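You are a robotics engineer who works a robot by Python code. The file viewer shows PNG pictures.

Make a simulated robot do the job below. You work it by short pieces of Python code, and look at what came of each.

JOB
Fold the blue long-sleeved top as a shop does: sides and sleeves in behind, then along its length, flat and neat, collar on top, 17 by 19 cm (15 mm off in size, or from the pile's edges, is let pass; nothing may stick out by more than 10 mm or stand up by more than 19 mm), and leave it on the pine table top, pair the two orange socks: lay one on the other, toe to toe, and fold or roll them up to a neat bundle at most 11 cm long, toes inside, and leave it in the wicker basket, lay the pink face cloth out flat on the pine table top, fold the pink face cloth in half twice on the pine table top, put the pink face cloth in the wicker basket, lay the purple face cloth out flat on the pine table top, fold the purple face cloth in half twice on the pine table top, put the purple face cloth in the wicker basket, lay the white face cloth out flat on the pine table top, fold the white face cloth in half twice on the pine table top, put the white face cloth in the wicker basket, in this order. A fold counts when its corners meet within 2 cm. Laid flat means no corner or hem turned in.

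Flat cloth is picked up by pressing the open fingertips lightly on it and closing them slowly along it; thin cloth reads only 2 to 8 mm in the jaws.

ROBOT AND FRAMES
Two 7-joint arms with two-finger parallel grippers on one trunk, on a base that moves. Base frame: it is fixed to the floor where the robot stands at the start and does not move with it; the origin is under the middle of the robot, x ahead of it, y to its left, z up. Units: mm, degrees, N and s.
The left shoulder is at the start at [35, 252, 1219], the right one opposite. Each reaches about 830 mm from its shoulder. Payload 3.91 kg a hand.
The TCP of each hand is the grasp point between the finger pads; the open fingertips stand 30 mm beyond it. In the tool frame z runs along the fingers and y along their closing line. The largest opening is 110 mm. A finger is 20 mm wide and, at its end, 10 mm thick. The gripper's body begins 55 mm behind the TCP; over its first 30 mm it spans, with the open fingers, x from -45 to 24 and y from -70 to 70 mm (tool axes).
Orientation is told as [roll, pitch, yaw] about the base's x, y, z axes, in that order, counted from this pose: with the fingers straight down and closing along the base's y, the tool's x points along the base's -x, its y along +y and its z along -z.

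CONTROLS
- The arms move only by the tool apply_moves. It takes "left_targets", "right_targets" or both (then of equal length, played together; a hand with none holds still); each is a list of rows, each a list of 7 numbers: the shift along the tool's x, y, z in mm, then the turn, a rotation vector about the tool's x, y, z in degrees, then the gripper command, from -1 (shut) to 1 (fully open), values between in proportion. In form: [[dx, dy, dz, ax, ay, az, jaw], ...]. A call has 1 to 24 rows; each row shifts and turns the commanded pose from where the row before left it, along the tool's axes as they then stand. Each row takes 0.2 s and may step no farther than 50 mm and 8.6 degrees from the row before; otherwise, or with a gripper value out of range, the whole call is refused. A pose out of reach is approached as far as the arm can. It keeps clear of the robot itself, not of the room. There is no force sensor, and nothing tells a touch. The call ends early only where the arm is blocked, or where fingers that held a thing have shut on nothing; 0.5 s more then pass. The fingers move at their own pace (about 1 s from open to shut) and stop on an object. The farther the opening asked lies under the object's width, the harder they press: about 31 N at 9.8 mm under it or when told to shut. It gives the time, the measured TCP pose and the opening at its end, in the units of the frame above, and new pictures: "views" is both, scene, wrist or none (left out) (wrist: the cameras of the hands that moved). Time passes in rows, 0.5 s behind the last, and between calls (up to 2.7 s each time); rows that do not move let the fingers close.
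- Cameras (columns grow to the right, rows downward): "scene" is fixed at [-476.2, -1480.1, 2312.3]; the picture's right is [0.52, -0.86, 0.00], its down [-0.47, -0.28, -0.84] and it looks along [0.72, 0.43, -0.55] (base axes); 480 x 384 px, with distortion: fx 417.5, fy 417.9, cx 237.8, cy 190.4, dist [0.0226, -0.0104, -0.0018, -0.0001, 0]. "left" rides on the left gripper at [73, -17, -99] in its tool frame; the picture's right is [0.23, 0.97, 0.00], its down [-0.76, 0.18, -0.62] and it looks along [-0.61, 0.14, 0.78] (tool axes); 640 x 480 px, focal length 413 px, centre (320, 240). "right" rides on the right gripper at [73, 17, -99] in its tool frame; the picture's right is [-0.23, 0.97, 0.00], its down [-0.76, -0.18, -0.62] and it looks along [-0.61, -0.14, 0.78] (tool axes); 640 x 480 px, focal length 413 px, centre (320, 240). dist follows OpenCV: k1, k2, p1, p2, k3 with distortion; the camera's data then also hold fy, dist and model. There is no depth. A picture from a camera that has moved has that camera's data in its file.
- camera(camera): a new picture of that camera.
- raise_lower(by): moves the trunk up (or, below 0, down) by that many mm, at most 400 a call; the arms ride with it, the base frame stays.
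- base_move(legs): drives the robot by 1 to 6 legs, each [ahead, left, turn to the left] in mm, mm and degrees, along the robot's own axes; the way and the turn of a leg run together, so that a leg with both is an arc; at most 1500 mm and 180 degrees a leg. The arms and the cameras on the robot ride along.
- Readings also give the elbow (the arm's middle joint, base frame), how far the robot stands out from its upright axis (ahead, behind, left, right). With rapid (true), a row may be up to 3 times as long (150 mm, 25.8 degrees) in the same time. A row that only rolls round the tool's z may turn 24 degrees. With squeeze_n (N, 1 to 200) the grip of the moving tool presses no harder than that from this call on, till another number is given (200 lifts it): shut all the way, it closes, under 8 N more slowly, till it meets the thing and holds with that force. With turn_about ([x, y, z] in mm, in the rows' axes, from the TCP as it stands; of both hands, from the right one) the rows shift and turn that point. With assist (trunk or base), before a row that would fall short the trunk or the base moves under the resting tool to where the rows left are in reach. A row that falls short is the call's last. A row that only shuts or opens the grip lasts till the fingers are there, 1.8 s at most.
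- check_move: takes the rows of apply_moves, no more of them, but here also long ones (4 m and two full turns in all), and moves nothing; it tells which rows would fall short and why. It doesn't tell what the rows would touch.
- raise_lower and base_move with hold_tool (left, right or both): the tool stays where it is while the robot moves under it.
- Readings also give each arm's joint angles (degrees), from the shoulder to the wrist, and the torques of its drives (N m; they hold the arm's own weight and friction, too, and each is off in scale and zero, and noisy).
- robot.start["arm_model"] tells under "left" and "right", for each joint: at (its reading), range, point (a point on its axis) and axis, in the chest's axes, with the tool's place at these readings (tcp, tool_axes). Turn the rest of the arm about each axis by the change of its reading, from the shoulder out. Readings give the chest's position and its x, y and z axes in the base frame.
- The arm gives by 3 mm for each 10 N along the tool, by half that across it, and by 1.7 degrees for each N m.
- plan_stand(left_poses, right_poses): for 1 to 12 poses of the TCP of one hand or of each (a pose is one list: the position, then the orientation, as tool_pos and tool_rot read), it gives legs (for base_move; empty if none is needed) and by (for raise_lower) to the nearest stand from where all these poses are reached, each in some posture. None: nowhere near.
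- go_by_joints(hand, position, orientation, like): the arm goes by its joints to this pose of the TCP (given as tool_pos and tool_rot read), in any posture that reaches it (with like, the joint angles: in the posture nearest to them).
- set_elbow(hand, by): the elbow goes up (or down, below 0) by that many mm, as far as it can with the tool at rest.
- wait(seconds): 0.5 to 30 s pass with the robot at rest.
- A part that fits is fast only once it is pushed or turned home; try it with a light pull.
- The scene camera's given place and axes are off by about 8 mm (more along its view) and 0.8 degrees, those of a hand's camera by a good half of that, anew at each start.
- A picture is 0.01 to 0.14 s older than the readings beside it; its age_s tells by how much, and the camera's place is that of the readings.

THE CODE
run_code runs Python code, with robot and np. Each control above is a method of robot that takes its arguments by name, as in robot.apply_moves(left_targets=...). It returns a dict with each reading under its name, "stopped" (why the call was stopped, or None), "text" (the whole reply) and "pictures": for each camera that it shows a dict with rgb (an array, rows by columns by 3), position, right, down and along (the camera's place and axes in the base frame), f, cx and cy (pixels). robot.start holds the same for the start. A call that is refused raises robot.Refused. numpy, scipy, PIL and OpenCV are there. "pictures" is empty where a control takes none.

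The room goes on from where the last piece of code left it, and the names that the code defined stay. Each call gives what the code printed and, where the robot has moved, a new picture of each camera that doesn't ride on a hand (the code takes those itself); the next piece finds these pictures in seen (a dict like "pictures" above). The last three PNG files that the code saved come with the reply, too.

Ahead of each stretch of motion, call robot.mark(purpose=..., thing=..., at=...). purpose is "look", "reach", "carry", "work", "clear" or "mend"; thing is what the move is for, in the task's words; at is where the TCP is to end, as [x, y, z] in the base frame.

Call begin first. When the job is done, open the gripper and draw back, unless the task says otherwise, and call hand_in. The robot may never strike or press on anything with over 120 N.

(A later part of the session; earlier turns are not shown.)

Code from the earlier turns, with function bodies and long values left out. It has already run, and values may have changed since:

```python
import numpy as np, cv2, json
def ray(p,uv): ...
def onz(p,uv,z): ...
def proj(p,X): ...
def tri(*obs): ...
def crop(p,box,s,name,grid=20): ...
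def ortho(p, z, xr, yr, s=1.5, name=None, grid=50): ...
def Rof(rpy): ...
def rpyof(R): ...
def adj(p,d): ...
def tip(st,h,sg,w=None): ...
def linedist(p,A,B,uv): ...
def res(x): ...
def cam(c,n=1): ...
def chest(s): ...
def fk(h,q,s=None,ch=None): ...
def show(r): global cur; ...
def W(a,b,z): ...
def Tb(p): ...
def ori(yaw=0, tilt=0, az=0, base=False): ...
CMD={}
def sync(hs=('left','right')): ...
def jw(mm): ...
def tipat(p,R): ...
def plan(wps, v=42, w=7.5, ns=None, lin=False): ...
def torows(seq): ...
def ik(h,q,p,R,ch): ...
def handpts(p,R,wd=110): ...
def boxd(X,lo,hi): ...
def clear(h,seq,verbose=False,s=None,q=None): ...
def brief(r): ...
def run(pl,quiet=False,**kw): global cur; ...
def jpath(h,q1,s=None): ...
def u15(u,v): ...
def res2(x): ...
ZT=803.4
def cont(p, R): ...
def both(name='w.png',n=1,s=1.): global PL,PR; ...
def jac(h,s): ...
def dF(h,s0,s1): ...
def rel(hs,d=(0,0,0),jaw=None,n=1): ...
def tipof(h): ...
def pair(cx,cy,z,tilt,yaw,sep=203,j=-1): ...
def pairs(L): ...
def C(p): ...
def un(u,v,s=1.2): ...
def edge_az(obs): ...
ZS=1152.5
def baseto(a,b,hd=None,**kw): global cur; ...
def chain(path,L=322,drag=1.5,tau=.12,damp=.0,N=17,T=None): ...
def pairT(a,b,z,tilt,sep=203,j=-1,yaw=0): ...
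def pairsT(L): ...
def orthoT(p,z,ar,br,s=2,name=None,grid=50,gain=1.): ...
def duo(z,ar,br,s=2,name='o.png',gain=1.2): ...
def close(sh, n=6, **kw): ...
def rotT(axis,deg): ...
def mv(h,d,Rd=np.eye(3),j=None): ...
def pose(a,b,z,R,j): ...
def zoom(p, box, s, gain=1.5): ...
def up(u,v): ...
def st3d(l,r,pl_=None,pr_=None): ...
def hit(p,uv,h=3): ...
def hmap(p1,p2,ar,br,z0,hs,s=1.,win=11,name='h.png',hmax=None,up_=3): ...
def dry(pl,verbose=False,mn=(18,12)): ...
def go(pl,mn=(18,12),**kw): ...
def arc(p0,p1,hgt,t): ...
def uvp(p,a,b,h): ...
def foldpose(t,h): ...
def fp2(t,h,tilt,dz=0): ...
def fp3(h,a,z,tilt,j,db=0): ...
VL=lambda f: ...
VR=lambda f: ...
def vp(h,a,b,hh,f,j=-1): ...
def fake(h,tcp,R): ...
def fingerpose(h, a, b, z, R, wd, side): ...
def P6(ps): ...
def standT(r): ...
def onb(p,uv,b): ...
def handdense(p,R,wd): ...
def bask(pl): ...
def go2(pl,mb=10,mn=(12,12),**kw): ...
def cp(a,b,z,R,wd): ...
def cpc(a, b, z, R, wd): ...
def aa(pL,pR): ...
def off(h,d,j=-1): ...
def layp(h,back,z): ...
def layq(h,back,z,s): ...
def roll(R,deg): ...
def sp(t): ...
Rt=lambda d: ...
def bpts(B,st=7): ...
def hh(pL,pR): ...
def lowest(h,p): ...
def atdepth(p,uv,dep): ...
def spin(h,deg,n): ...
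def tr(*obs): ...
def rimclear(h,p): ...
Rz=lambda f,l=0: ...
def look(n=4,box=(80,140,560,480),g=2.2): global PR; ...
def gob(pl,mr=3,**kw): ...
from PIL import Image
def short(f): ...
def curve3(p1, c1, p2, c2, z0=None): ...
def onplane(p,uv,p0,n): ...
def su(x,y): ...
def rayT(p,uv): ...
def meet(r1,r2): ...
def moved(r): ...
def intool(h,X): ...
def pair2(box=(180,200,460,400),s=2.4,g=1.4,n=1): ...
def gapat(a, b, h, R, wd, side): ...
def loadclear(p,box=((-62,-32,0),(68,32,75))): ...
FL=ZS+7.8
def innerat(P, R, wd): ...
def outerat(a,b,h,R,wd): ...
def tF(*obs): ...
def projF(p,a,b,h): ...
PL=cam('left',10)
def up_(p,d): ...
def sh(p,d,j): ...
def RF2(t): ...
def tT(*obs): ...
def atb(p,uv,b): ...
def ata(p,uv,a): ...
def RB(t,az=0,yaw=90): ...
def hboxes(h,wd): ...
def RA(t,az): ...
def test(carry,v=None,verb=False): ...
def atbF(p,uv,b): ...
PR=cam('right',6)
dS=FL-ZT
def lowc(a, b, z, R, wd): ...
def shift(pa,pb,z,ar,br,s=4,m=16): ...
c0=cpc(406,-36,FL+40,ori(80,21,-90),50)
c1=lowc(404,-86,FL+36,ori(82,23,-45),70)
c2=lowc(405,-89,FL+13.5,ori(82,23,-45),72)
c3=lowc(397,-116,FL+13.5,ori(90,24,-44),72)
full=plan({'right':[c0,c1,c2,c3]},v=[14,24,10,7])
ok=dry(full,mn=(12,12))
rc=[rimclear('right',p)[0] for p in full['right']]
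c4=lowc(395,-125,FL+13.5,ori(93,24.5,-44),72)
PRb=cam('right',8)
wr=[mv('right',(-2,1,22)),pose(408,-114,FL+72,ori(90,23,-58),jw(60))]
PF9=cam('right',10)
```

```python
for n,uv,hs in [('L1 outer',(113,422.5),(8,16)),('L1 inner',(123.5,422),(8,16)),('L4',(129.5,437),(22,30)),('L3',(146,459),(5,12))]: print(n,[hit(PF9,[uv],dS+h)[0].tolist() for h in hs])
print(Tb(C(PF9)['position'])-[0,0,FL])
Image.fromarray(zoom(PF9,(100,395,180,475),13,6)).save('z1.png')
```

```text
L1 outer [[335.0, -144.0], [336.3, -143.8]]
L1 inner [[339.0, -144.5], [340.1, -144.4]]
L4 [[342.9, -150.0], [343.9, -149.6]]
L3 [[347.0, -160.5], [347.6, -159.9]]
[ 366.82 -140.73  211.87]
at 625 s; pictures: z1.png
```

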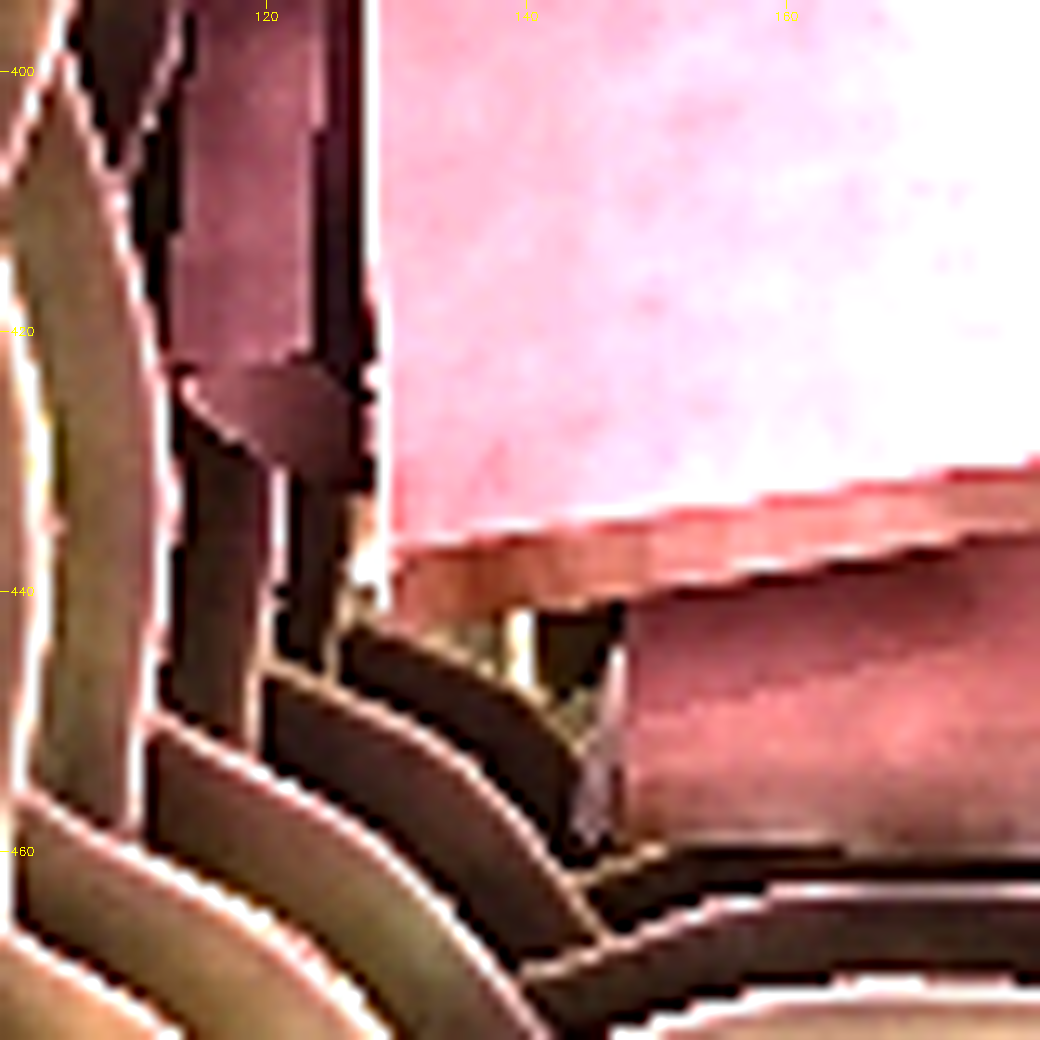

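```python
wr=[pose(385,-90,1280,ori(90,32,-25),jw(50)),pose(300,10,1290,ori(92,30,0),jw(40)),pose(240,190,1265,ori(95,28,35),jw(34))]
wl=[pose(150,660,1040,ori(-90,22,-70),jw(32)),pose(215,790,1200,ori(-90,18,-40),jw(32)),pose(375,880,1275,ori(-90,18,-40),jw(32))]
pl=plan({'left':wl,'right':wr},v=[36,42,38])
print(min(rimclear('right',p)[0] for p in pl['right']))
robot.mark(purpose='reach',thing='purple face cloth',at=wl[-1][0].tolist())
dry(pl,mn=(12,12))
_=clear('left',pl['left'],True)
```

```text
10
left min clear shelf/upper/table/wall [ 89.  14. 179. 180.] ikerr 0.1 q_end [124.  50. -94.  60. 105. -97. -77.] elb [ 335.  159. 1362.]
right min clear shelf/upper/table/wall [ 68.  34. 410. 143.] ikerr 0.0 q_end [  95.   60.  -48.  115.   96. -100.  -39.] elb [ 456. -848. 1270.]
rows 15 room 14 arm-arm 384.0 384.0 at 0 | every row is in reach | OK
[110. 589. 952.] [145. 369. 179. 423.   0.] [  89.   54. -110.  132.   73.  -46.  -11.] [  42.  964. 1216.]
[117. 607. 978.] [134. 364. 208. 417.   0.] [  93.   57. -109.  134.   76.  -49.  -12.] [  30.  976. 1234.]
[ 126.  625. 1005.] [127. 361. 237. 411.   0.] [  98.   61. -108.  135.   80.  -53.  -15.] [  15.  988. 1250.]
[ 134.  645. 1033.] [119. 344. 264. 403.   0.] [ 102.   64. -106.  136.   85.  -57.  -18.] [  -1.  998. 1263.]
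[ 144.  665. 1061.] [109. 317. 291. 396.   0.] [ 106.   67. -104.  136.   89.  -61.  -22.] [ -17. 1007. 1275.]
[ 153.  687. 1091.] [100. 287. 321. 388.   0.] [ 110.   70. -102.  135.   94.  -66.  -26.] [ -33. 1014. 1284.]
[ 163.  712. 1124.] [ 95. 256. 354. 379.   0.] [ 115.   72. -100.  132.   99.  -71.  -30.] [ -48. 1020. 1291.]
[ 174.  737. 1158.] [104. 224. 387. 370.   0.] [118.  74. -97. 129. 103. -77. -35.] [ -58. 1023. 1298.]
[ 185.  762. 1190.] [ 98. 195. 418. 360.   0.] [122.  74. -95. 124. 105. -82. -39.] [ -64. 1025. 1304.]
[ 199.  785. 1217.] [ 92. 168. 427. 347.   0.] [124.  74. -94. 119. 106. -87. -43.] [ -64. 1024. 1310.]
[ 216.  805. 1237.] [ 89. 143. 427. 331.   0.] [125.  73. -93. 113. 106. -90. -47.] [ -59. 1021. 1316.]
[ 238.  823. 1255.] [ 89. 115. 427. 309.   0.] [126.  70. -93. 106. 107. -92. -52.] [ -49. 1016. 1323.]
[ 265.  841. 1271.] [ 95.  84. 427. 282.   0.] [126.  67. -93.  97. 107. -94. -57.] [ -34. 1007. 1332.]
[ 296.  857. 1285.] [102.  54. 427. 251.   0.] [126.  62. -93.  87. 106. -95. -63.] [ -14.  994. 1342.]
[ 331.  872. 1296.] [107.  27. 427. 217.   0.] [125.  57. -93.  74. 106. -96. -69.] [  11.  975. 1353.]
[ 368.  886. 1304.] [114.  14. 427. 180.   0.] [124.  50. -94.  60. 105. -97. -77.] [  41.  947. 1362.]
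left min clear shelf/upper/table/wall [ 89.  14. 179. 180.] ikerr 0.1 q_end [124.  50. -94.  60. 105. -97. -77.] elb [ 335.  159. 1362.]
at 625 s; pictures: scene
```

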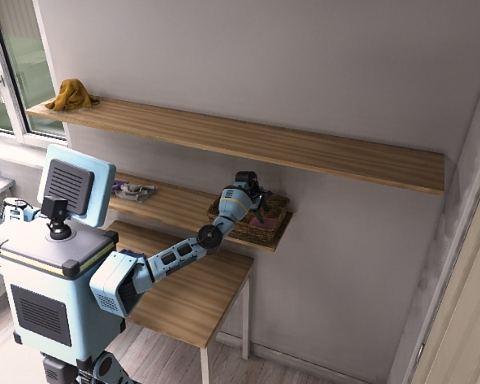

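```python
wl=[pose(150,660,1040,ori(-90,22,-70),jw(32)),pose(215,790,1200,ori(-90,18,-40),jw(32)),pose(372,885,1252,ori(-90,18,-40),jw(32))]
pl=plan({'left':wl,'right':wr},v=[36,42,38])
robot.mark(purpose='reach',thing='purple face cloth',at=wl[-1][0].tolist())
go(pl,mn=(20,12))
both('w.png',6,1.4)
orthoT(PL,ZS+8,(310,610),(480,960),2.6,'o.png',gain=1.4)
```

```text
left min clear shelf/upper/table/wall [ 85.  37. 179. 183.] ikerr 0.1 q_end [122.  52. -94.  63. 105. -94. -77.] elb [ 326.  169. 1351.]
right min clear shelf/upper/table/wall [ 68.  34. 410. 143.] ikerr 0.0 q_end [  95.   60.  -48.  115.   96. -100.  -39.] elb [ 456. -848. 1270.]
rows 15 room 34 arm-arm 384.0 384.0 at 0 | every row is in reach | OK
t 628.9 stopped None
  left tip(T) [ 371.8  886.4 1251.7] dev [-0.2  1.6 -0.3] 0.4 w 30.6 elb(T) [  32.  959. 1348.] q [122, 53, -93, 63, 105, -95, -77] tq [18.0, -5.3, 6.7, 0.8, 0.0, 0.3, 0.1]
  right tip(T) [ 240.4  190.9 1264.5] dev [ 0.2  1.  -0.6] 0.5 w 34.8 elb(T) [  11.  -70. 1274.] q [97, 60, -50, 116, 97, -99, -39] tq [14.1, 1.8, 7.2, -1.2, -0.0, 0.5, -0.1]
at 629 s; pictures: scene, w.png, o.png
```

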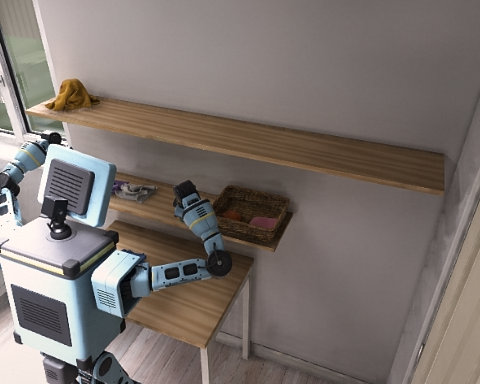

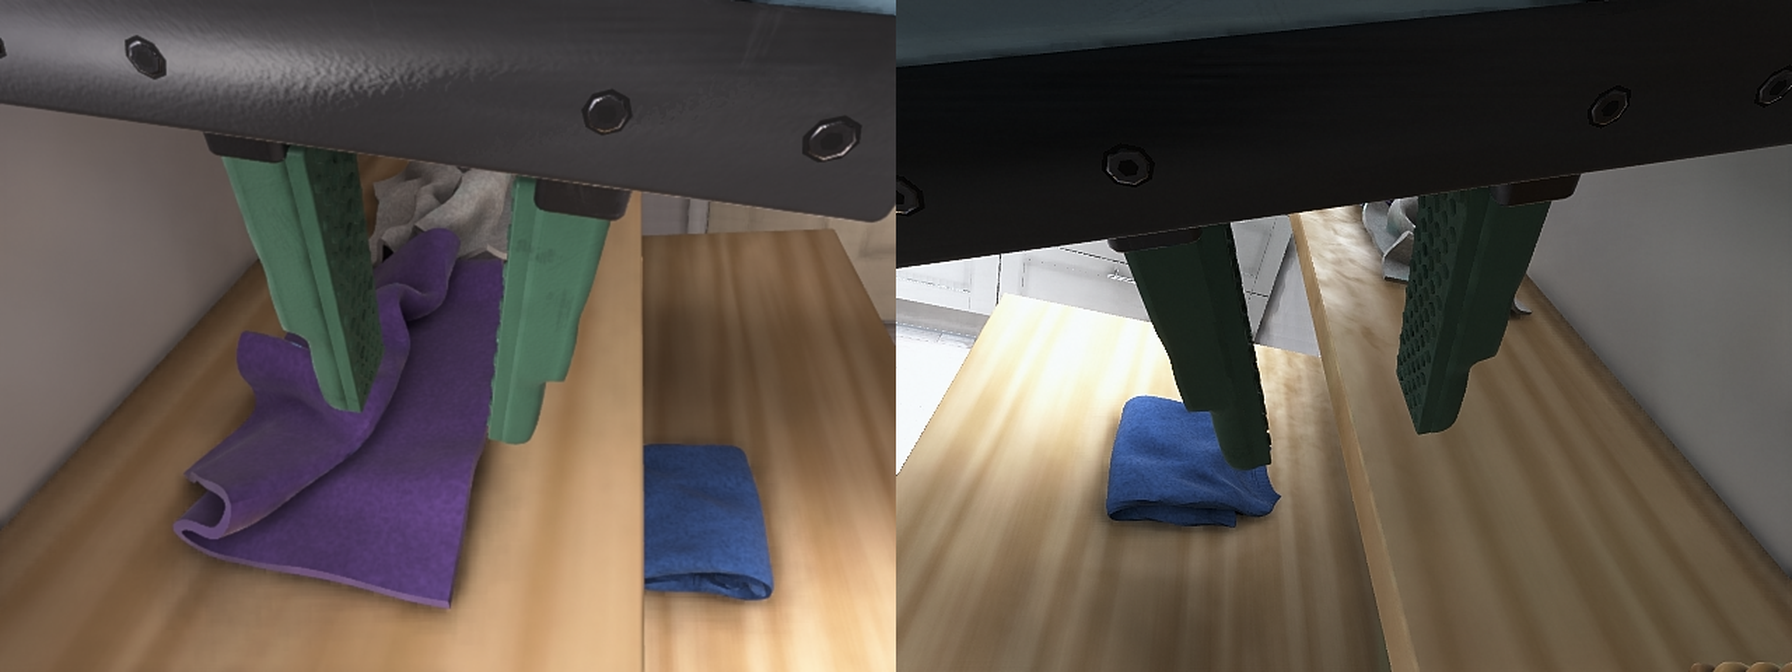

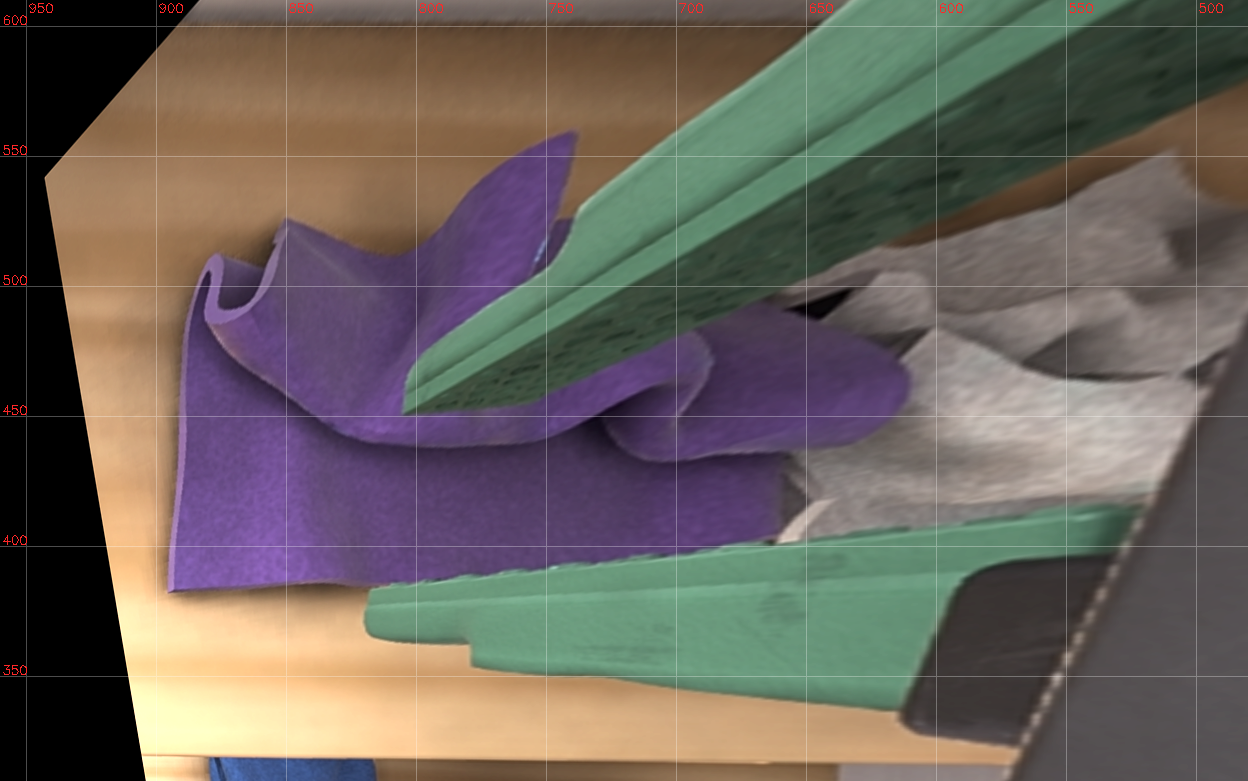

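```python
Image.fromarray(zoom(PL,(260,120,400,230),8,1.6)).save('z1.png')
for (a,b) in [(402,682),(400,700)]:
  for t,az in [(30,62),(36,62),(36,50),(28,45)]:
    R=ori(az,t,az);g=cpc(a,b,ZS-0.5,R,32)
    pl=plan({'right':[pose(290,430,1260,ori(80,32,50),jw(32)),up_(g,(-8,-10,55)),g]})
    print((a,b,t,az),end=' ');dry(pl,mn=(12,12))
```

```text
(402, 682, 30, 62) right min clear shelf/upper/table/wall [  0.  68. 406. 141.] ikerr 80.1 q_end [107. -23. -90.  20. 105. -67. -17.] elb [ 496. -404. 1306.]
rows 14 room 56 arm-arm 384.0 159.0 at 13 | right hand would fall short: row 12, 13 (row 12: the arm would meet the robot's body; short by 19.0 mm and 2.0 degrees; no clear posture reaches the last pose from here; it does with the base 100.0 mm ahead and 0.0 to the left; it does with the tool turned by [28.0, -10.0, 0.0] degrees about the base axes; with assist the robot looks for a place from which the rows are in reach) | NOT OK
(402, 682, 36, 62) right min clear shelf/upper/table/wall [  0.  73. 393. 146.] ikerr 0.2 q_end [ 99. -21. -67.  32.  79. -67. -12.] elb [ 508. -416. 1277.]
rows 14 room 43 arm-arm 384.0 168.0 at 13 | right hand would fall short: row 13 (row 13: the arm would meet the robot's body; short by 17.0 mm and 1.0 degrees; the last pose is in reach with the trunk moved by -50.0 mm; with assist the robot looks for a place from which the rows are in reach) | NOT OK
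(402, 682, 36, 50) right min clear shelf/upper/table/wall [  0.  78. 393. 156.] ikerr 0.3 q_end [ 99. -19. -70.  39.  71. -67.   8.] elb [ 512. -422. 1273.]
rows 14 room 43 arm-arm 384.0 155.0 at 13 | right hand would fall short: row 13 (row 13: the arm would meet the robot's body; short by 11.0 mm and 1.0 degrees; the last pose is in reach with the trunk moved by -50.0 mm; with assist the robot looks for a place from which the rows are in reach) | NOT OK
(402, 682, 28, 45) right min clear shelf/upper/table/wall [  0.  70. 410. 152.] ikerr 70.8 q_end [108. -23. -90.  20.  95. -69.   4.] elb [ 495. -404. 1311.]
rows 14 room 60 arm-arm 384.0 140.0 at 13 | right hand would fall short: row 12, 13 (row 12: the arm would meet the robot's body; short by 25.0 mm and 4.0 degrees; no clear posture reaches the last pose from here; it does with the base 100.0 mm ahead and 0.0 to the left; it does with the tool turned by [24.0, -18.0, 0.0] degrees about the base axes; with assist the robot looks for a place from which the rows are in reach) | NOT OK
(400, 700, 30, 62) right min clear shelf/upper/table/wall [  0.  67. 406. 143.] ikerr 112.1 q_end [107. -23. -90.  19. 104. -67. -16.] elb [ 496. -404. 1306.]
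rows 15 room 56 arm-arm 384.0 143.0 at 14 | right hand would fall short: row 12, 13, 14 (row 12: the arm would meet the robot's body; short by 9.0 mm and 1.0 degrees; no clear posture reaches the last pose from here; it does with the base 100.0 mm ahead and 0.0 to the left; it does with the tool turned by [28.0, -10.0, 0.0] degrees about the base axes; with assist the robot looks for a place from which the rows are in reach) | NOT OK
(400, 700, 36, 62) right min clear shelf/upper/table/wall [  0.  74. 393. 148.] ikerr 27.6 q_end [106. -23. -90.  23. 105. -61. -16.] elb [ 496. -404. 1301.]
rows 15 room 43 arm-arm 384.0 150.0 at 14 | right hand would fall short: row 13, 14 (row 13: the arm would meet the robot's body; short by 15.0 mm and 2.0 degrees; no clear posture reaches the last pose from here; it does with the base 100.0 mm ahead and 0.0 to the left; it does with the tool turned by [28.0, -10.0, 0.0] degrees about the base axes; with assist the robot looks for a place from which the rows are in reach) | NOT OK
(400, 700, 36, 50) right min clear shelf/upper/table/wall [  0.  79. 393. 158.] ikerr 4.1 q_end [105. -23. -86.  31.  89. -61.   6.] elb [ 497. -404. 1298.]
rows 15 room 43 arm-arm 384.0 138.0 at 14 | right hand would fall short: row 13, 14 (row 13: the arm would meet the robot's body; short by 12.0 mm and 2.0 degrees; no clear posture reaches the last pose from here; it does with the base 100.0 mm ahead and 0.0 to the left; it does with the tool turned by [13.0, -8.0, 0.0] degrees about the base axes; with assist the robot looks for a place from which the rows are in reach) | NOT OK
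(400, 700, 28, 45) right min clear shelf/upper/table/wall [  0.  70. 410. 154.] ikerr 127.2 q_end [108. -23. -90.  23.  94. -68.   7.] elb [ 495. -404. 1310.]
rows 15 room 60 arm-arm 384.0 123.0 at 14 | right hand would fall short: row 12, 13, 14 (row 12: the arm would meet the robot's body; short by 12.0 mm and 2.0 degrees; no clear posture reaches the last pose from here; it does with the base 71.0 mm ahead and 71.0 to the left; it does with the tool turned by [24.0, -18.0, 0.0] degrees about the base axes; with assist the robot looks for a place from which the rows are in reach) | NOT OK
at 629 s; pictures: scene, z1.png
```

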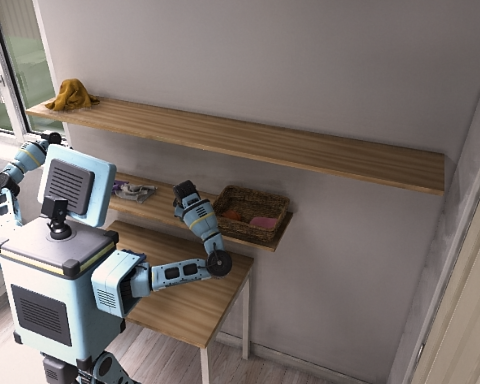

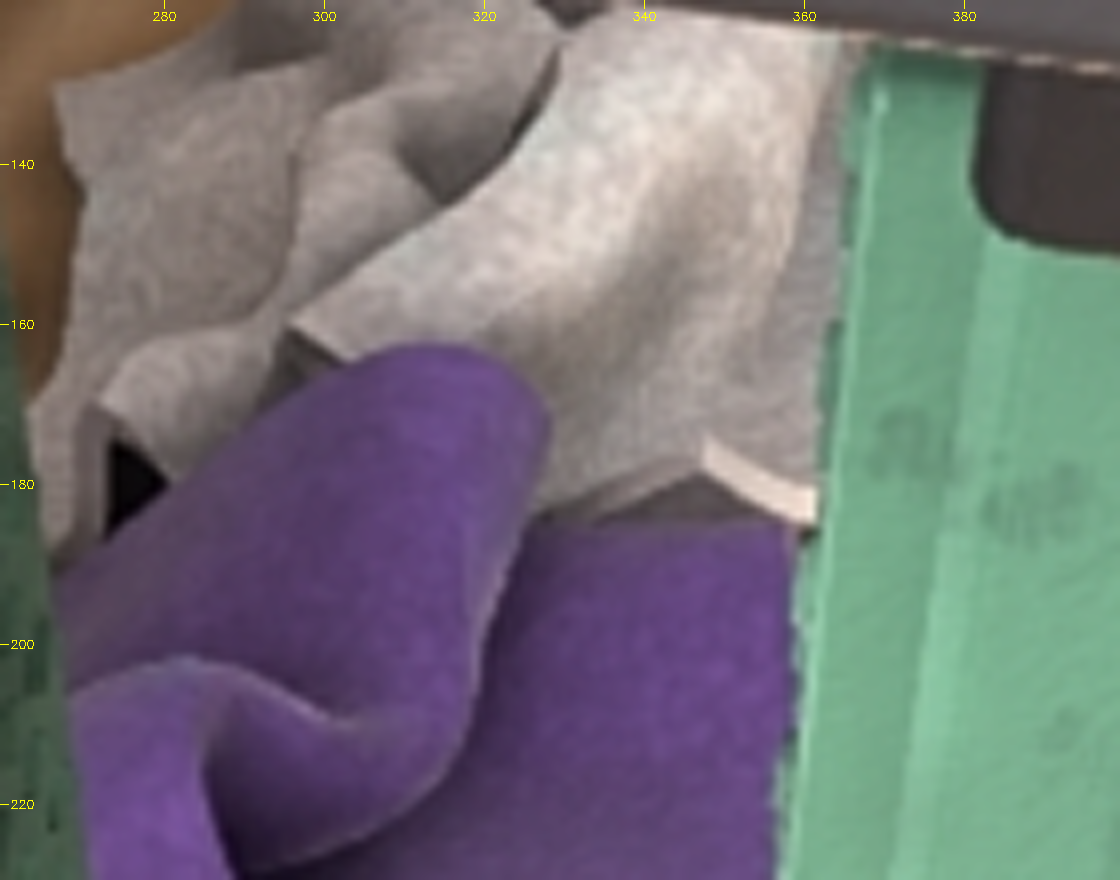

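```python
print(hit(PL,[(450/1.4,604/1.4),(458/1.4,545/1.4)],ZS-ZT+4).tolist())
RL=ori(-90,7,-35)
g=cpc(392,880,ZS-0.5,RL,32)
pl=plan({'left':[up_(g,(-2,2,32)),g]},v=[30,14])
robot.mark(purpose='reach',thing='purple face cloth',at=g[0].tolist())
go(pl,mn=(12,12))
PL=cam('left',4);PL['cam']='left';Image.fromarray(zoom(PL,(160,180,480,420),3,1.6)).save('z1.png')
```

```text
[[383.5, 892.3], [386.0, 869.2]]
left min clear shelf/upper/table/wall [  0.  37. 426. 150.] ikerr 0.2 q_end [114.  47. -98.  60. 100. -92. -77.] elb [ 364.  151. 1323.]
rows 5 room 63 arm-arm 384.0 384.0 at 0 | every row is in reach | OK
t 630.2 stopped None
  left tip(T) [ 391.5  881.  1156.4] dev [-0.6  1.1  1.4] 0.3 w 30.6 elb(T) [  67.  933. 1324.] q [114, 47, -98, 59, 100, -92, -77] tq [17.6, -3.0, 5.7, 0.2, -0.1, 0.2, -0.0]
  right tip(T) [ 239.2  189.9 1264.9] dev [-0.9 -0.  -0.2] 0.5 w 34.8 elb(T) [  10.  -70. 1274.] q [96, 60, -50, 116, 97, -99, -39] tq [14.0, 1.5, 6.9, -1.1, -0.3, 0.5, 0.0]
at 630 s; pictures: scene, z1.png
```

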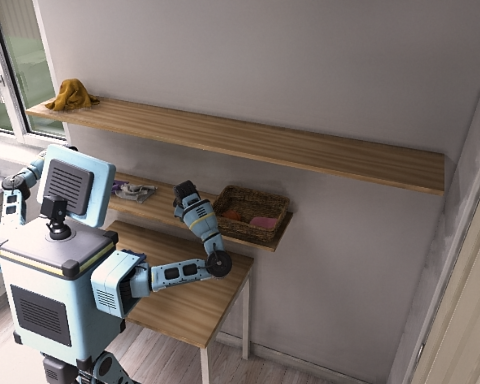

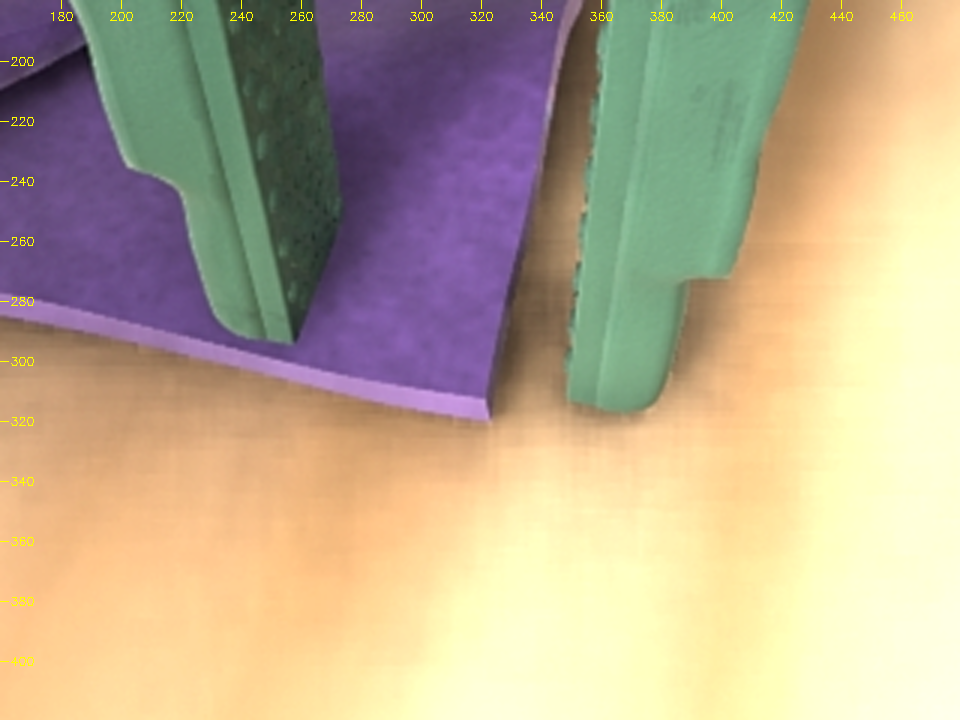

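```python
close({'left':(13,0,-0.8)},7)
PL=cam('left',4);PL['cam']='left';z1=zoom(PL,(200,200,420,400),3,1.6)
robot.mark(purpose='carry',thing='purple face cloth',at=pose(130,470,1235,ori(-90,22,-90),-1)[0].tolist())
go(plan({'left':[pose(385,878,ZS+45,ori(-90,10,-35),-1)]},v=20),mn=(12,12))
PL=cam('left',4);PL['cam']='left';Image.fromarray(np.hstack([z1,zoom(PL,(200,200,420,400),3,1.6)])).save('z1.png')
```

```text
t 631.9 stopped None
  left tip(T) [ 403.8  880.3 1156.9] dev [-1.4  0.4  2.7] 0.4 w 7.5 elb(T) [  78.  922. 1324.] q [113, 44, -98, 54, 100, -92, -79] tq [17.1, -4.0, 4.6, 0.5, -0.1, 0.3, 0.1]
  right tip(T) [ 238.8  189.6 1264.7] dev [-1.4 -0.4 -0.4] 0.5 w 34.8 elb(T) [  10.  -70. 1274.] q [96, 60, -50, 116, 97, -99, -39] tq [15.0, 1.1, 6.7, -0.7, -0.2, 0.4, -0.0]
left min clear shelf/upper/table/wall [  0.  84. 427. 137.] ikerr 0.3 q_end [117.  48. -96.  61. 101. -94. -76.] elb [ 352.  154. 1338.]
rows 3 room 84 arm-arm 384.0 384.0 at 0 | every row is in reach | OK
t 633.1 stopped None
  left tip(T) [ 384.1  879.2 1197.5] dev [-0.9  1.3 -0. ] 0.3 w 2.4 elb(T) [  57.  941. 1336.] q [117, 48, -95, 61, 101, -95, -76] tq [20.0, -4.9, 6.6, 0.1, -0.0, 0.1, 0.1]
  right tip(T) [ 239.5  190.  1265. ] dev [-0.6  0.  -0.1] 0.5 w 34.8 elb(T) [  10.  -70. 1274.] q [96, 60, -50, 116, 97, -99, -39] tq [14.8, 1.0, 7.0, -1.0, -0.3, 0.4, -0.1]
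at 633 s; pictures: scene, z1.png
```

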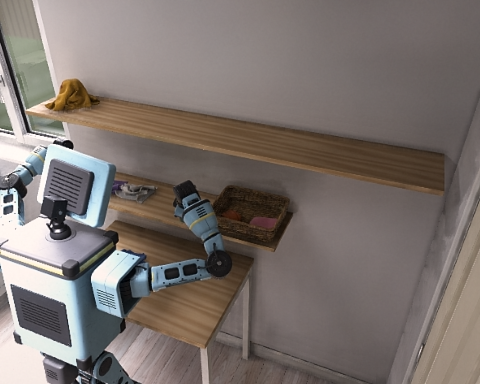

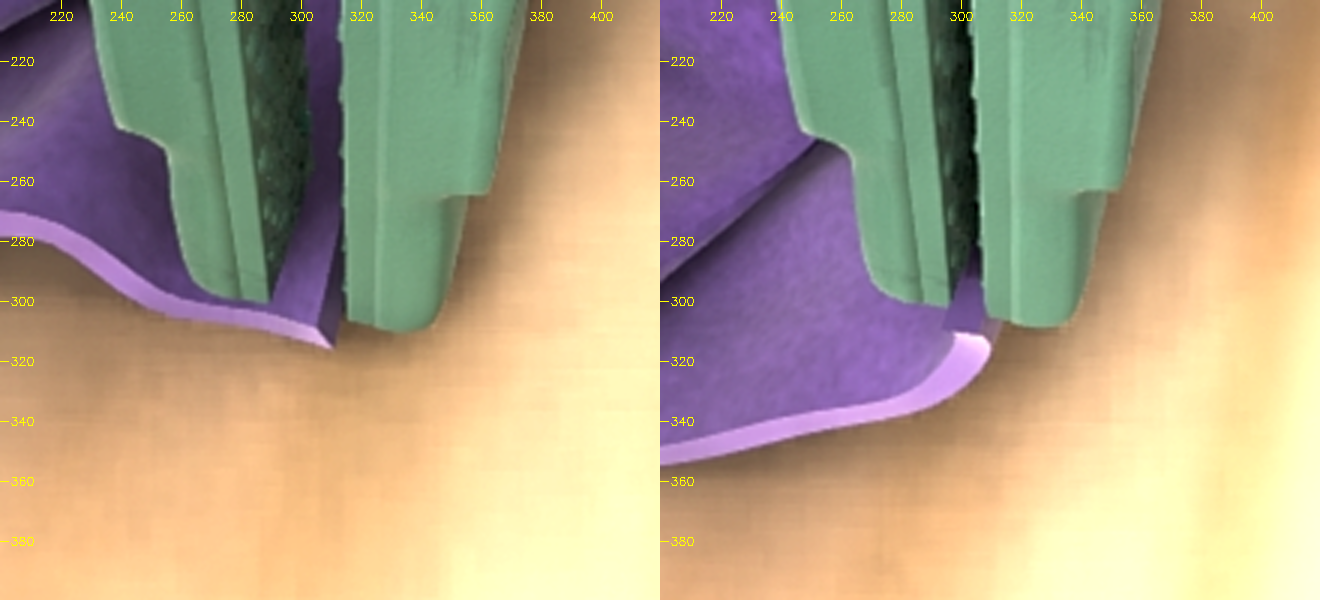

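```python
wl=[pose(300,868,1228,ori(-90,12,-45),-1),pose(195,845,1252,ori(-90,14,-60),-1),pose(120,790,1262,ori(-90,16,-80),-1)]
wr=[pose(215,190,1200,ori(93,32,60),jw(40)),pose(180,195,1130,ori(92,42,80),jw(45)),pose(150,200,1070,ori(90,50,90),jw(50))]
pl=plan({'left':wl,'right':wr},v=[24,26,26])
go(pl,mn=(12,12))
both('w.png',2,1.4)
```

```text
left min clear shelf/upper/table/wall [ 42.  64. 427. 161.] ikerr 0.0 q_end [ 132.   77.  -87.  118.  125. -104.  -39.] elb [ 195.  222. 1319.]
right min clear shelf/upper/table/wall [ 80. 132. 269. 329.] ikerr 0.0 q_end [ 56.  84. -55. 120. 129. -62. -68.] elb [ 334. -919. 1232.]
rows 12 room 64 arm-arm 384.0 384.0 at 0 | every row is in reach | OK
t 636.2 stopped None
  left tip(T) [ 120.2  790.9 1260.9] dev [ 0.1  0.9 -1.1] 0.2 w 2.4 elb(T) [ -89. 1030. 1318.] q [131, 77, -86, 118, 125, -104, -39] tq [10.2, -8.2, 6.2, -1.8, 0.2, 0.2, 0.1]
  right tip(T) [ 150.2  200.2 1069.6] dev [ 0.2  0.2 -0.3] 0.2 w 50.4 elb(T) [-118. -120. 1231.] q [56, 84, -54, 120, 129, -62, -68] tq [11.0, 8.2, 8.2, 1.6, 0.5, 0.2, 0.0]
at 637 s; pictures: scene, w.png
```

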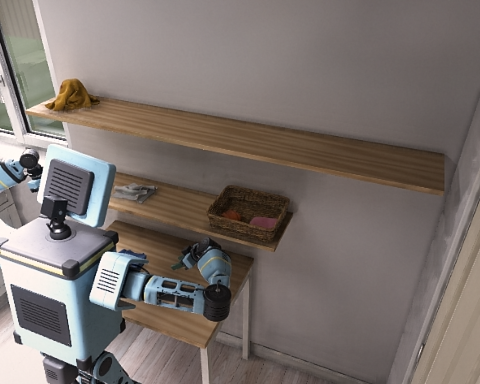

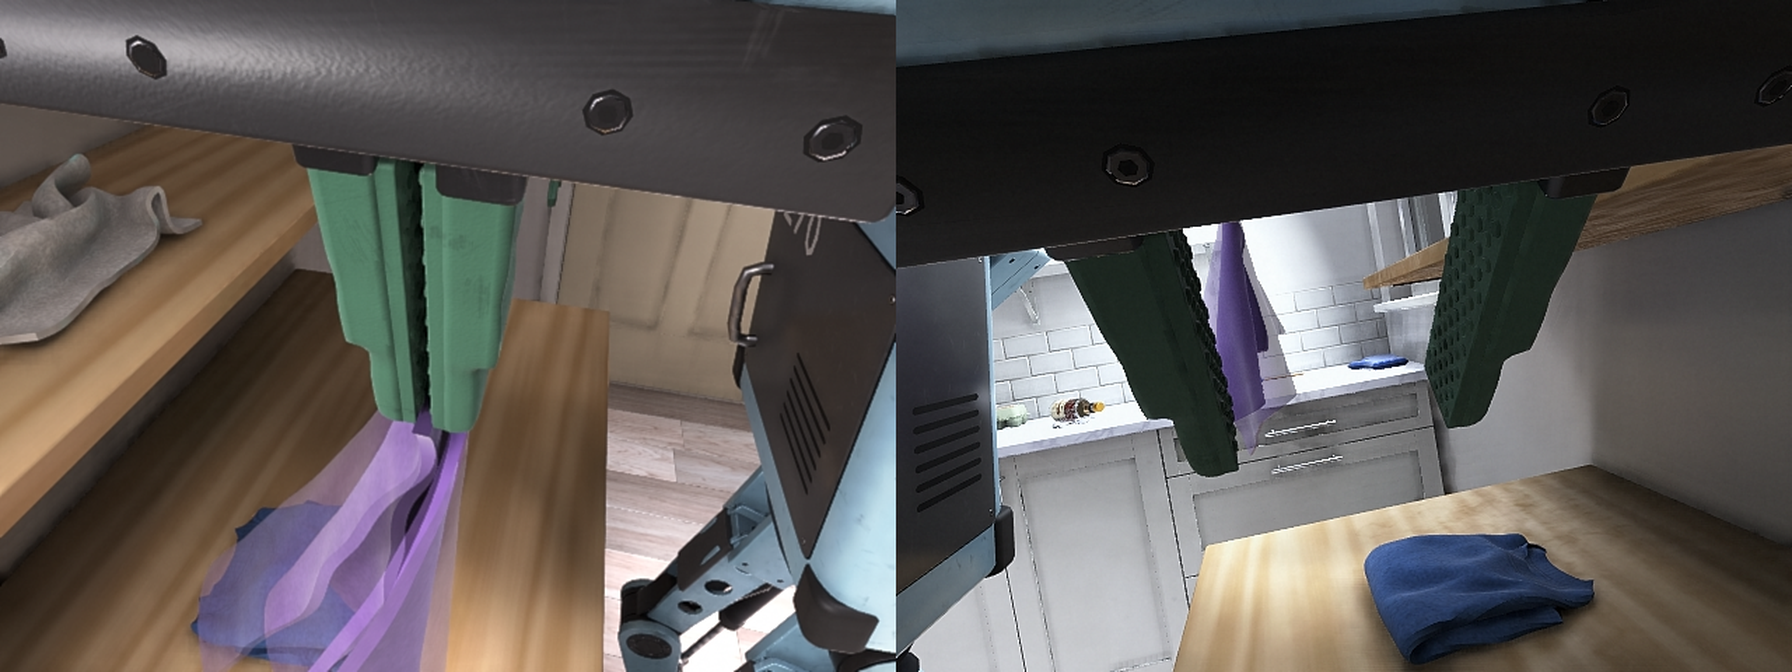

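```python
wl=[pose(122,620,1248,ori(-90,26,-88),-1),pose(128,420,1215,ori(-90,36,-90),-1)]
pl=plan({'left':wl},v=[34,30])
robot.mark(purpose='carry',thing='purple face cloth',at=wl[-1][0].tolist())
go(pl,mn=(12,12))
both('w.png',1,1.4)
S=cam('scene',4);S['rgb']=np.clip(S['rgb']*1.6,0,255).astype(np.uint8);crop(S,(100,200,230,330),7,'s.png')
```

```text
left min clear shelf/upper/table/wall [165. 167. 427. 405.] ikerr 0.0 q_end [122.  31. -91. 121. 114. -54.  -0.] elb [ 407.   79. 1383.]
rows 12 room 165 arm-arm 384.0 250.0 at 12 | every row is in reach | OK
t 639.9 stopped None
  left tip(T) [ 129.6  419.9 1215.6] dev [ 1.4 -0.   0.5] 0.3 w 2.4 elb(T) [  96.  857. 1390.] q [124, 31, -92, 121, 115, -52, -1] tq [15.7, 0.1, 7.4, -2.3, 0.1, 0.7, 0.1]
  right tip(T) [ 150.1  199.8 1069.9] dev [ 0.2 -0.2  0. ] 0.2 w 50.4 elb(T) [-118. -120. 1231.] q [56, 84, -54, 120, 129, -62, -68] tq [10.3, 9.4, 7.9, 0.9, 0.5, 0.2, -0.0]
at 641 s; pictures: scene, w.png, s.png
```

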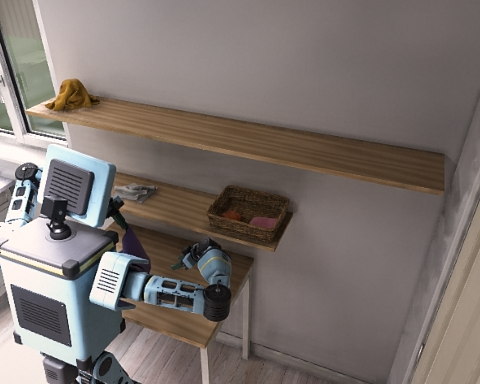

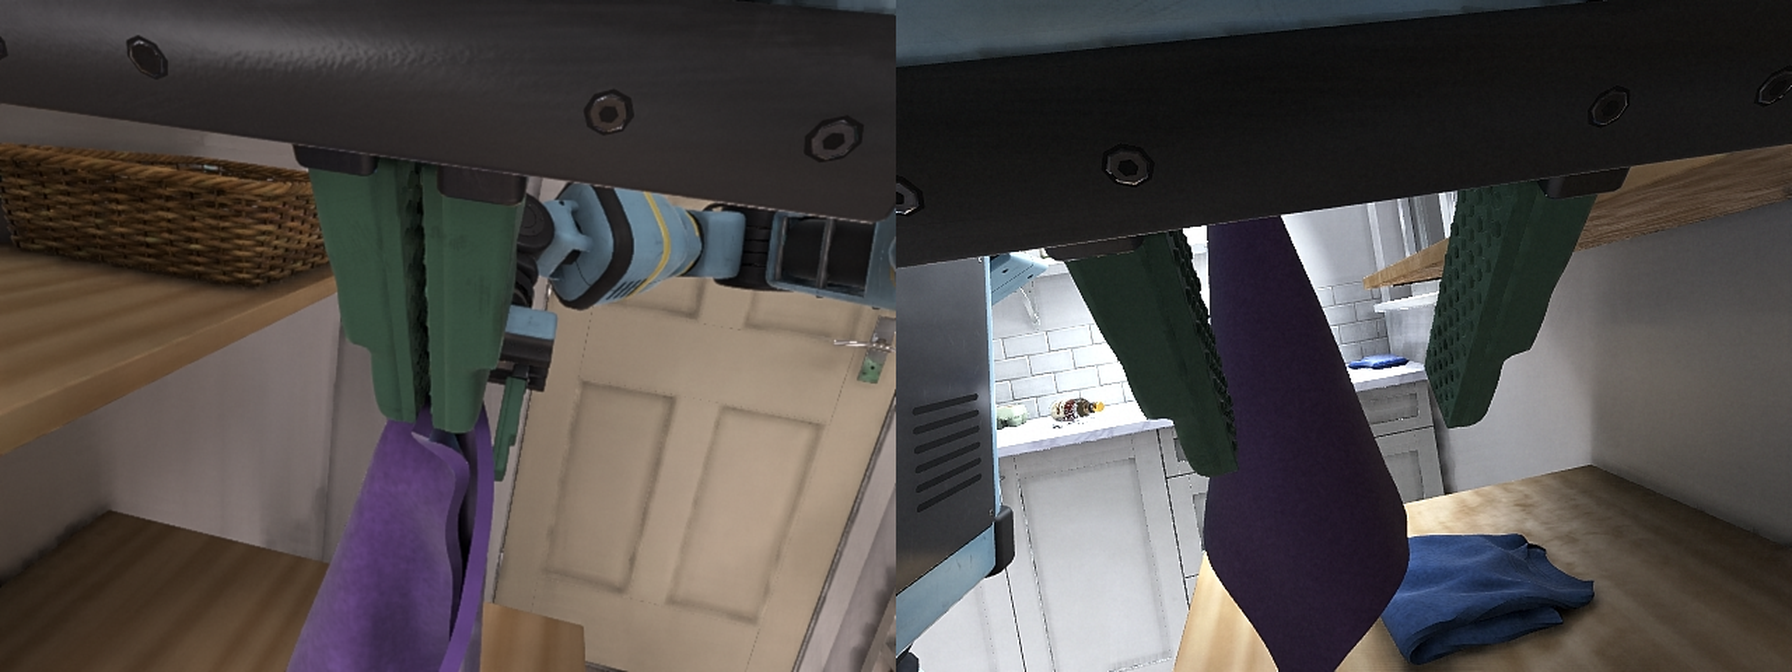

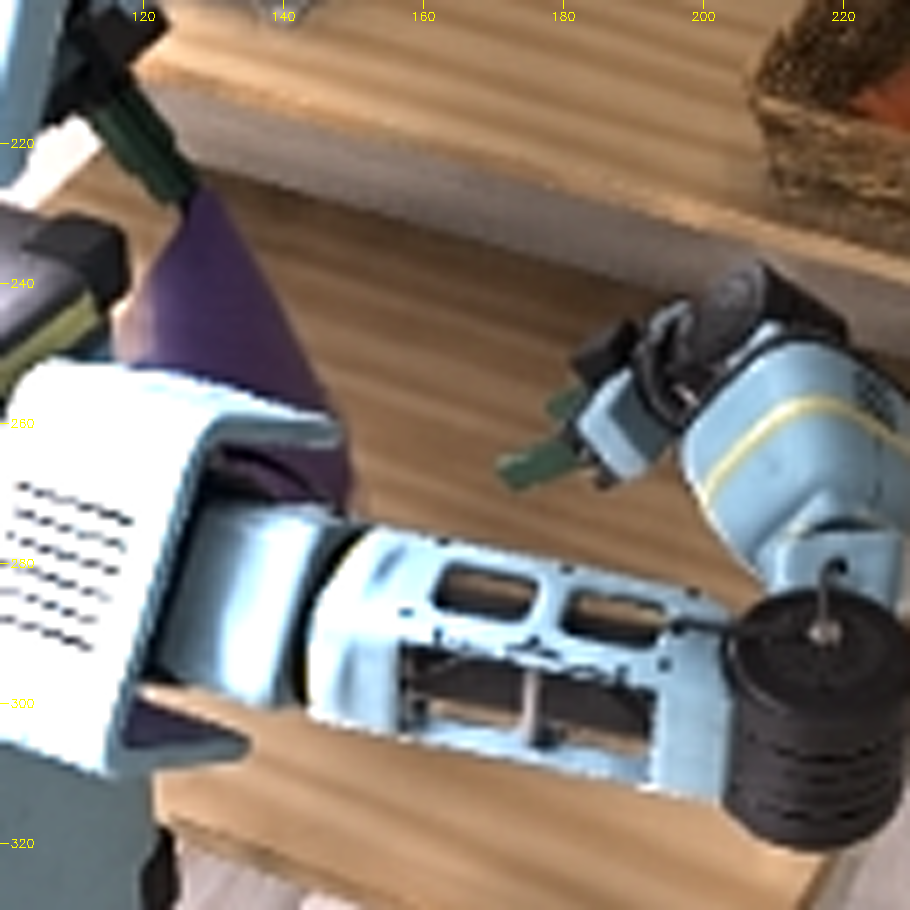

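```python
wl=[pose(128,420,1215,ori(-10,36,-90),-1),pose(128,420,1215,ori(70,36,-90),-1)]
pl=plan({'left':wl},w=16)
for i in range(len(pl['left'])): pl['left'][i]=(CMD['left'][0],pl['left'][i][1],-1)
robot.mark(purpose='work',thing='purple face cloth',at=wl[-1][0].tolist())
go(pl,mn=(12,12))
both('w.png',1,1.4)
S=cam('scene',4);S['rgb']=np.clip(S['rgb']*1.6,0,255).astype(np.uint8);crop(S,(100,200,230,330),7,'s.png')
```

```text
left min clear shelf/upper/table/wall [157. 192. 427. 392.] ikerr 0.2 q_end [ 150.   24. -121.  121.  149.  -32.  133.] elb [ 342.   34. 1499.]
rows 10 room 157 arm-arm 250.0 249.0 at 3 | every row is in reach | OK
t 644.1 stopped None
  left tip(T) [ 129.   420.8 1215.9] dev [0.9 1.  0.8] 0.4 w 2.4 elb(T) [  43.  835. 1481.] q [146, 26, -116, 121, 140, -35, 140] tq [14.2, -0.0, 6.4, -3.6, 0.1, 0.7, 0.1]
  right tip(T) [ 150.1  199.8 1069.9] dev [ 0.2 -0.2  0. ] 0.2 w 50.4 elb(T) [-118. -120. 1231.] q [56, 84, -54, 120, 129, -62, -68] tq [10.5, 9.5, 8.0, 1.6, 0.6, 0.3, -0.1]
at 646 s; pictures: scene, w.png, s.png
```

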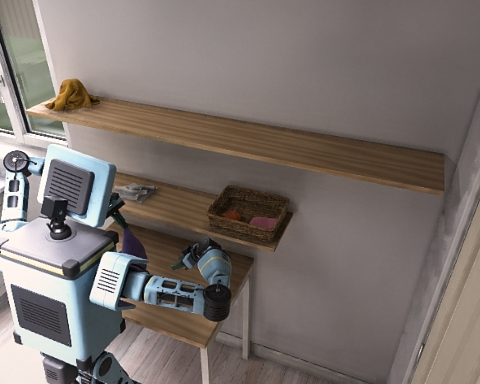

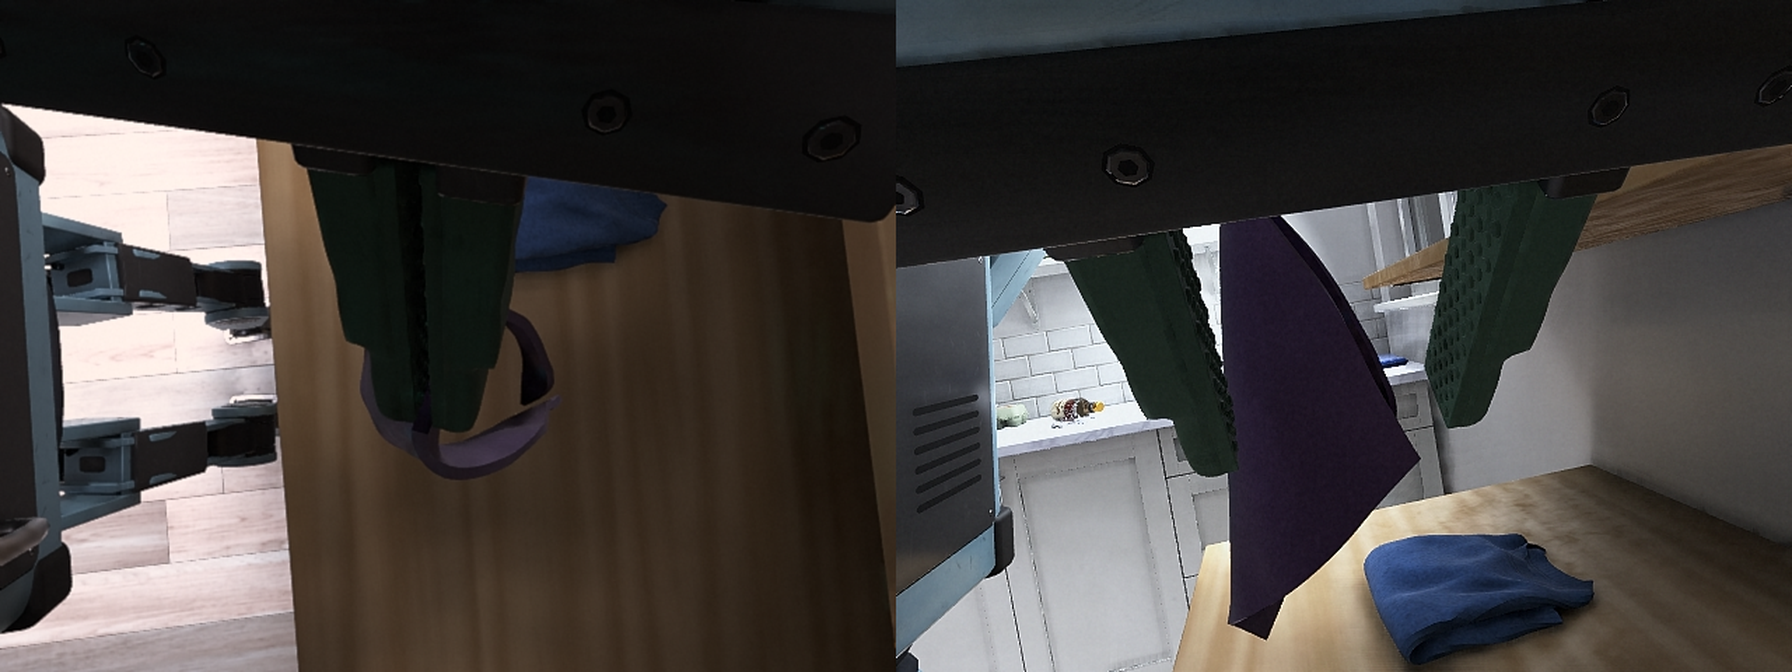

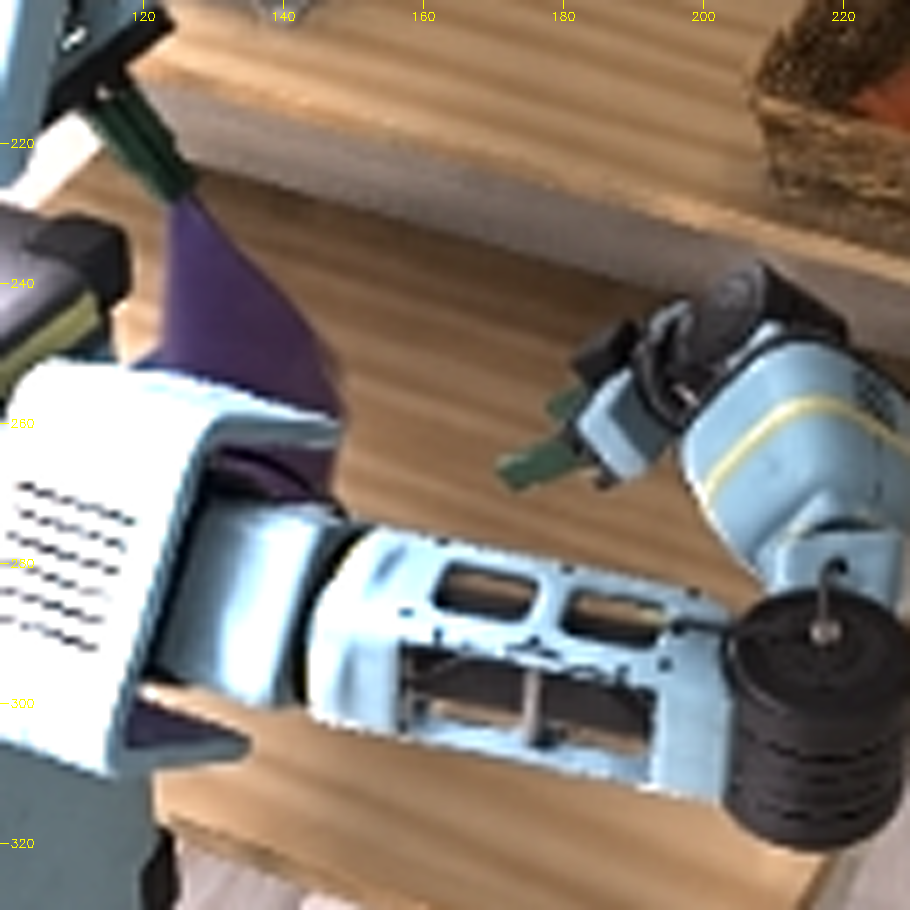

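```python
both('x.png',8)
Image.fromarray(np.hstack([zoom(PL,(330,200,430,340),6,2.6),zoom(PR,(300,220,400,360),6,2.6)])).save('x.png')
print(st3d((400,287),(374,328)))
```

```text
(array([218.1, 394.5, 196.4]), 2.7)
at 650 s; pictures: x.png
```

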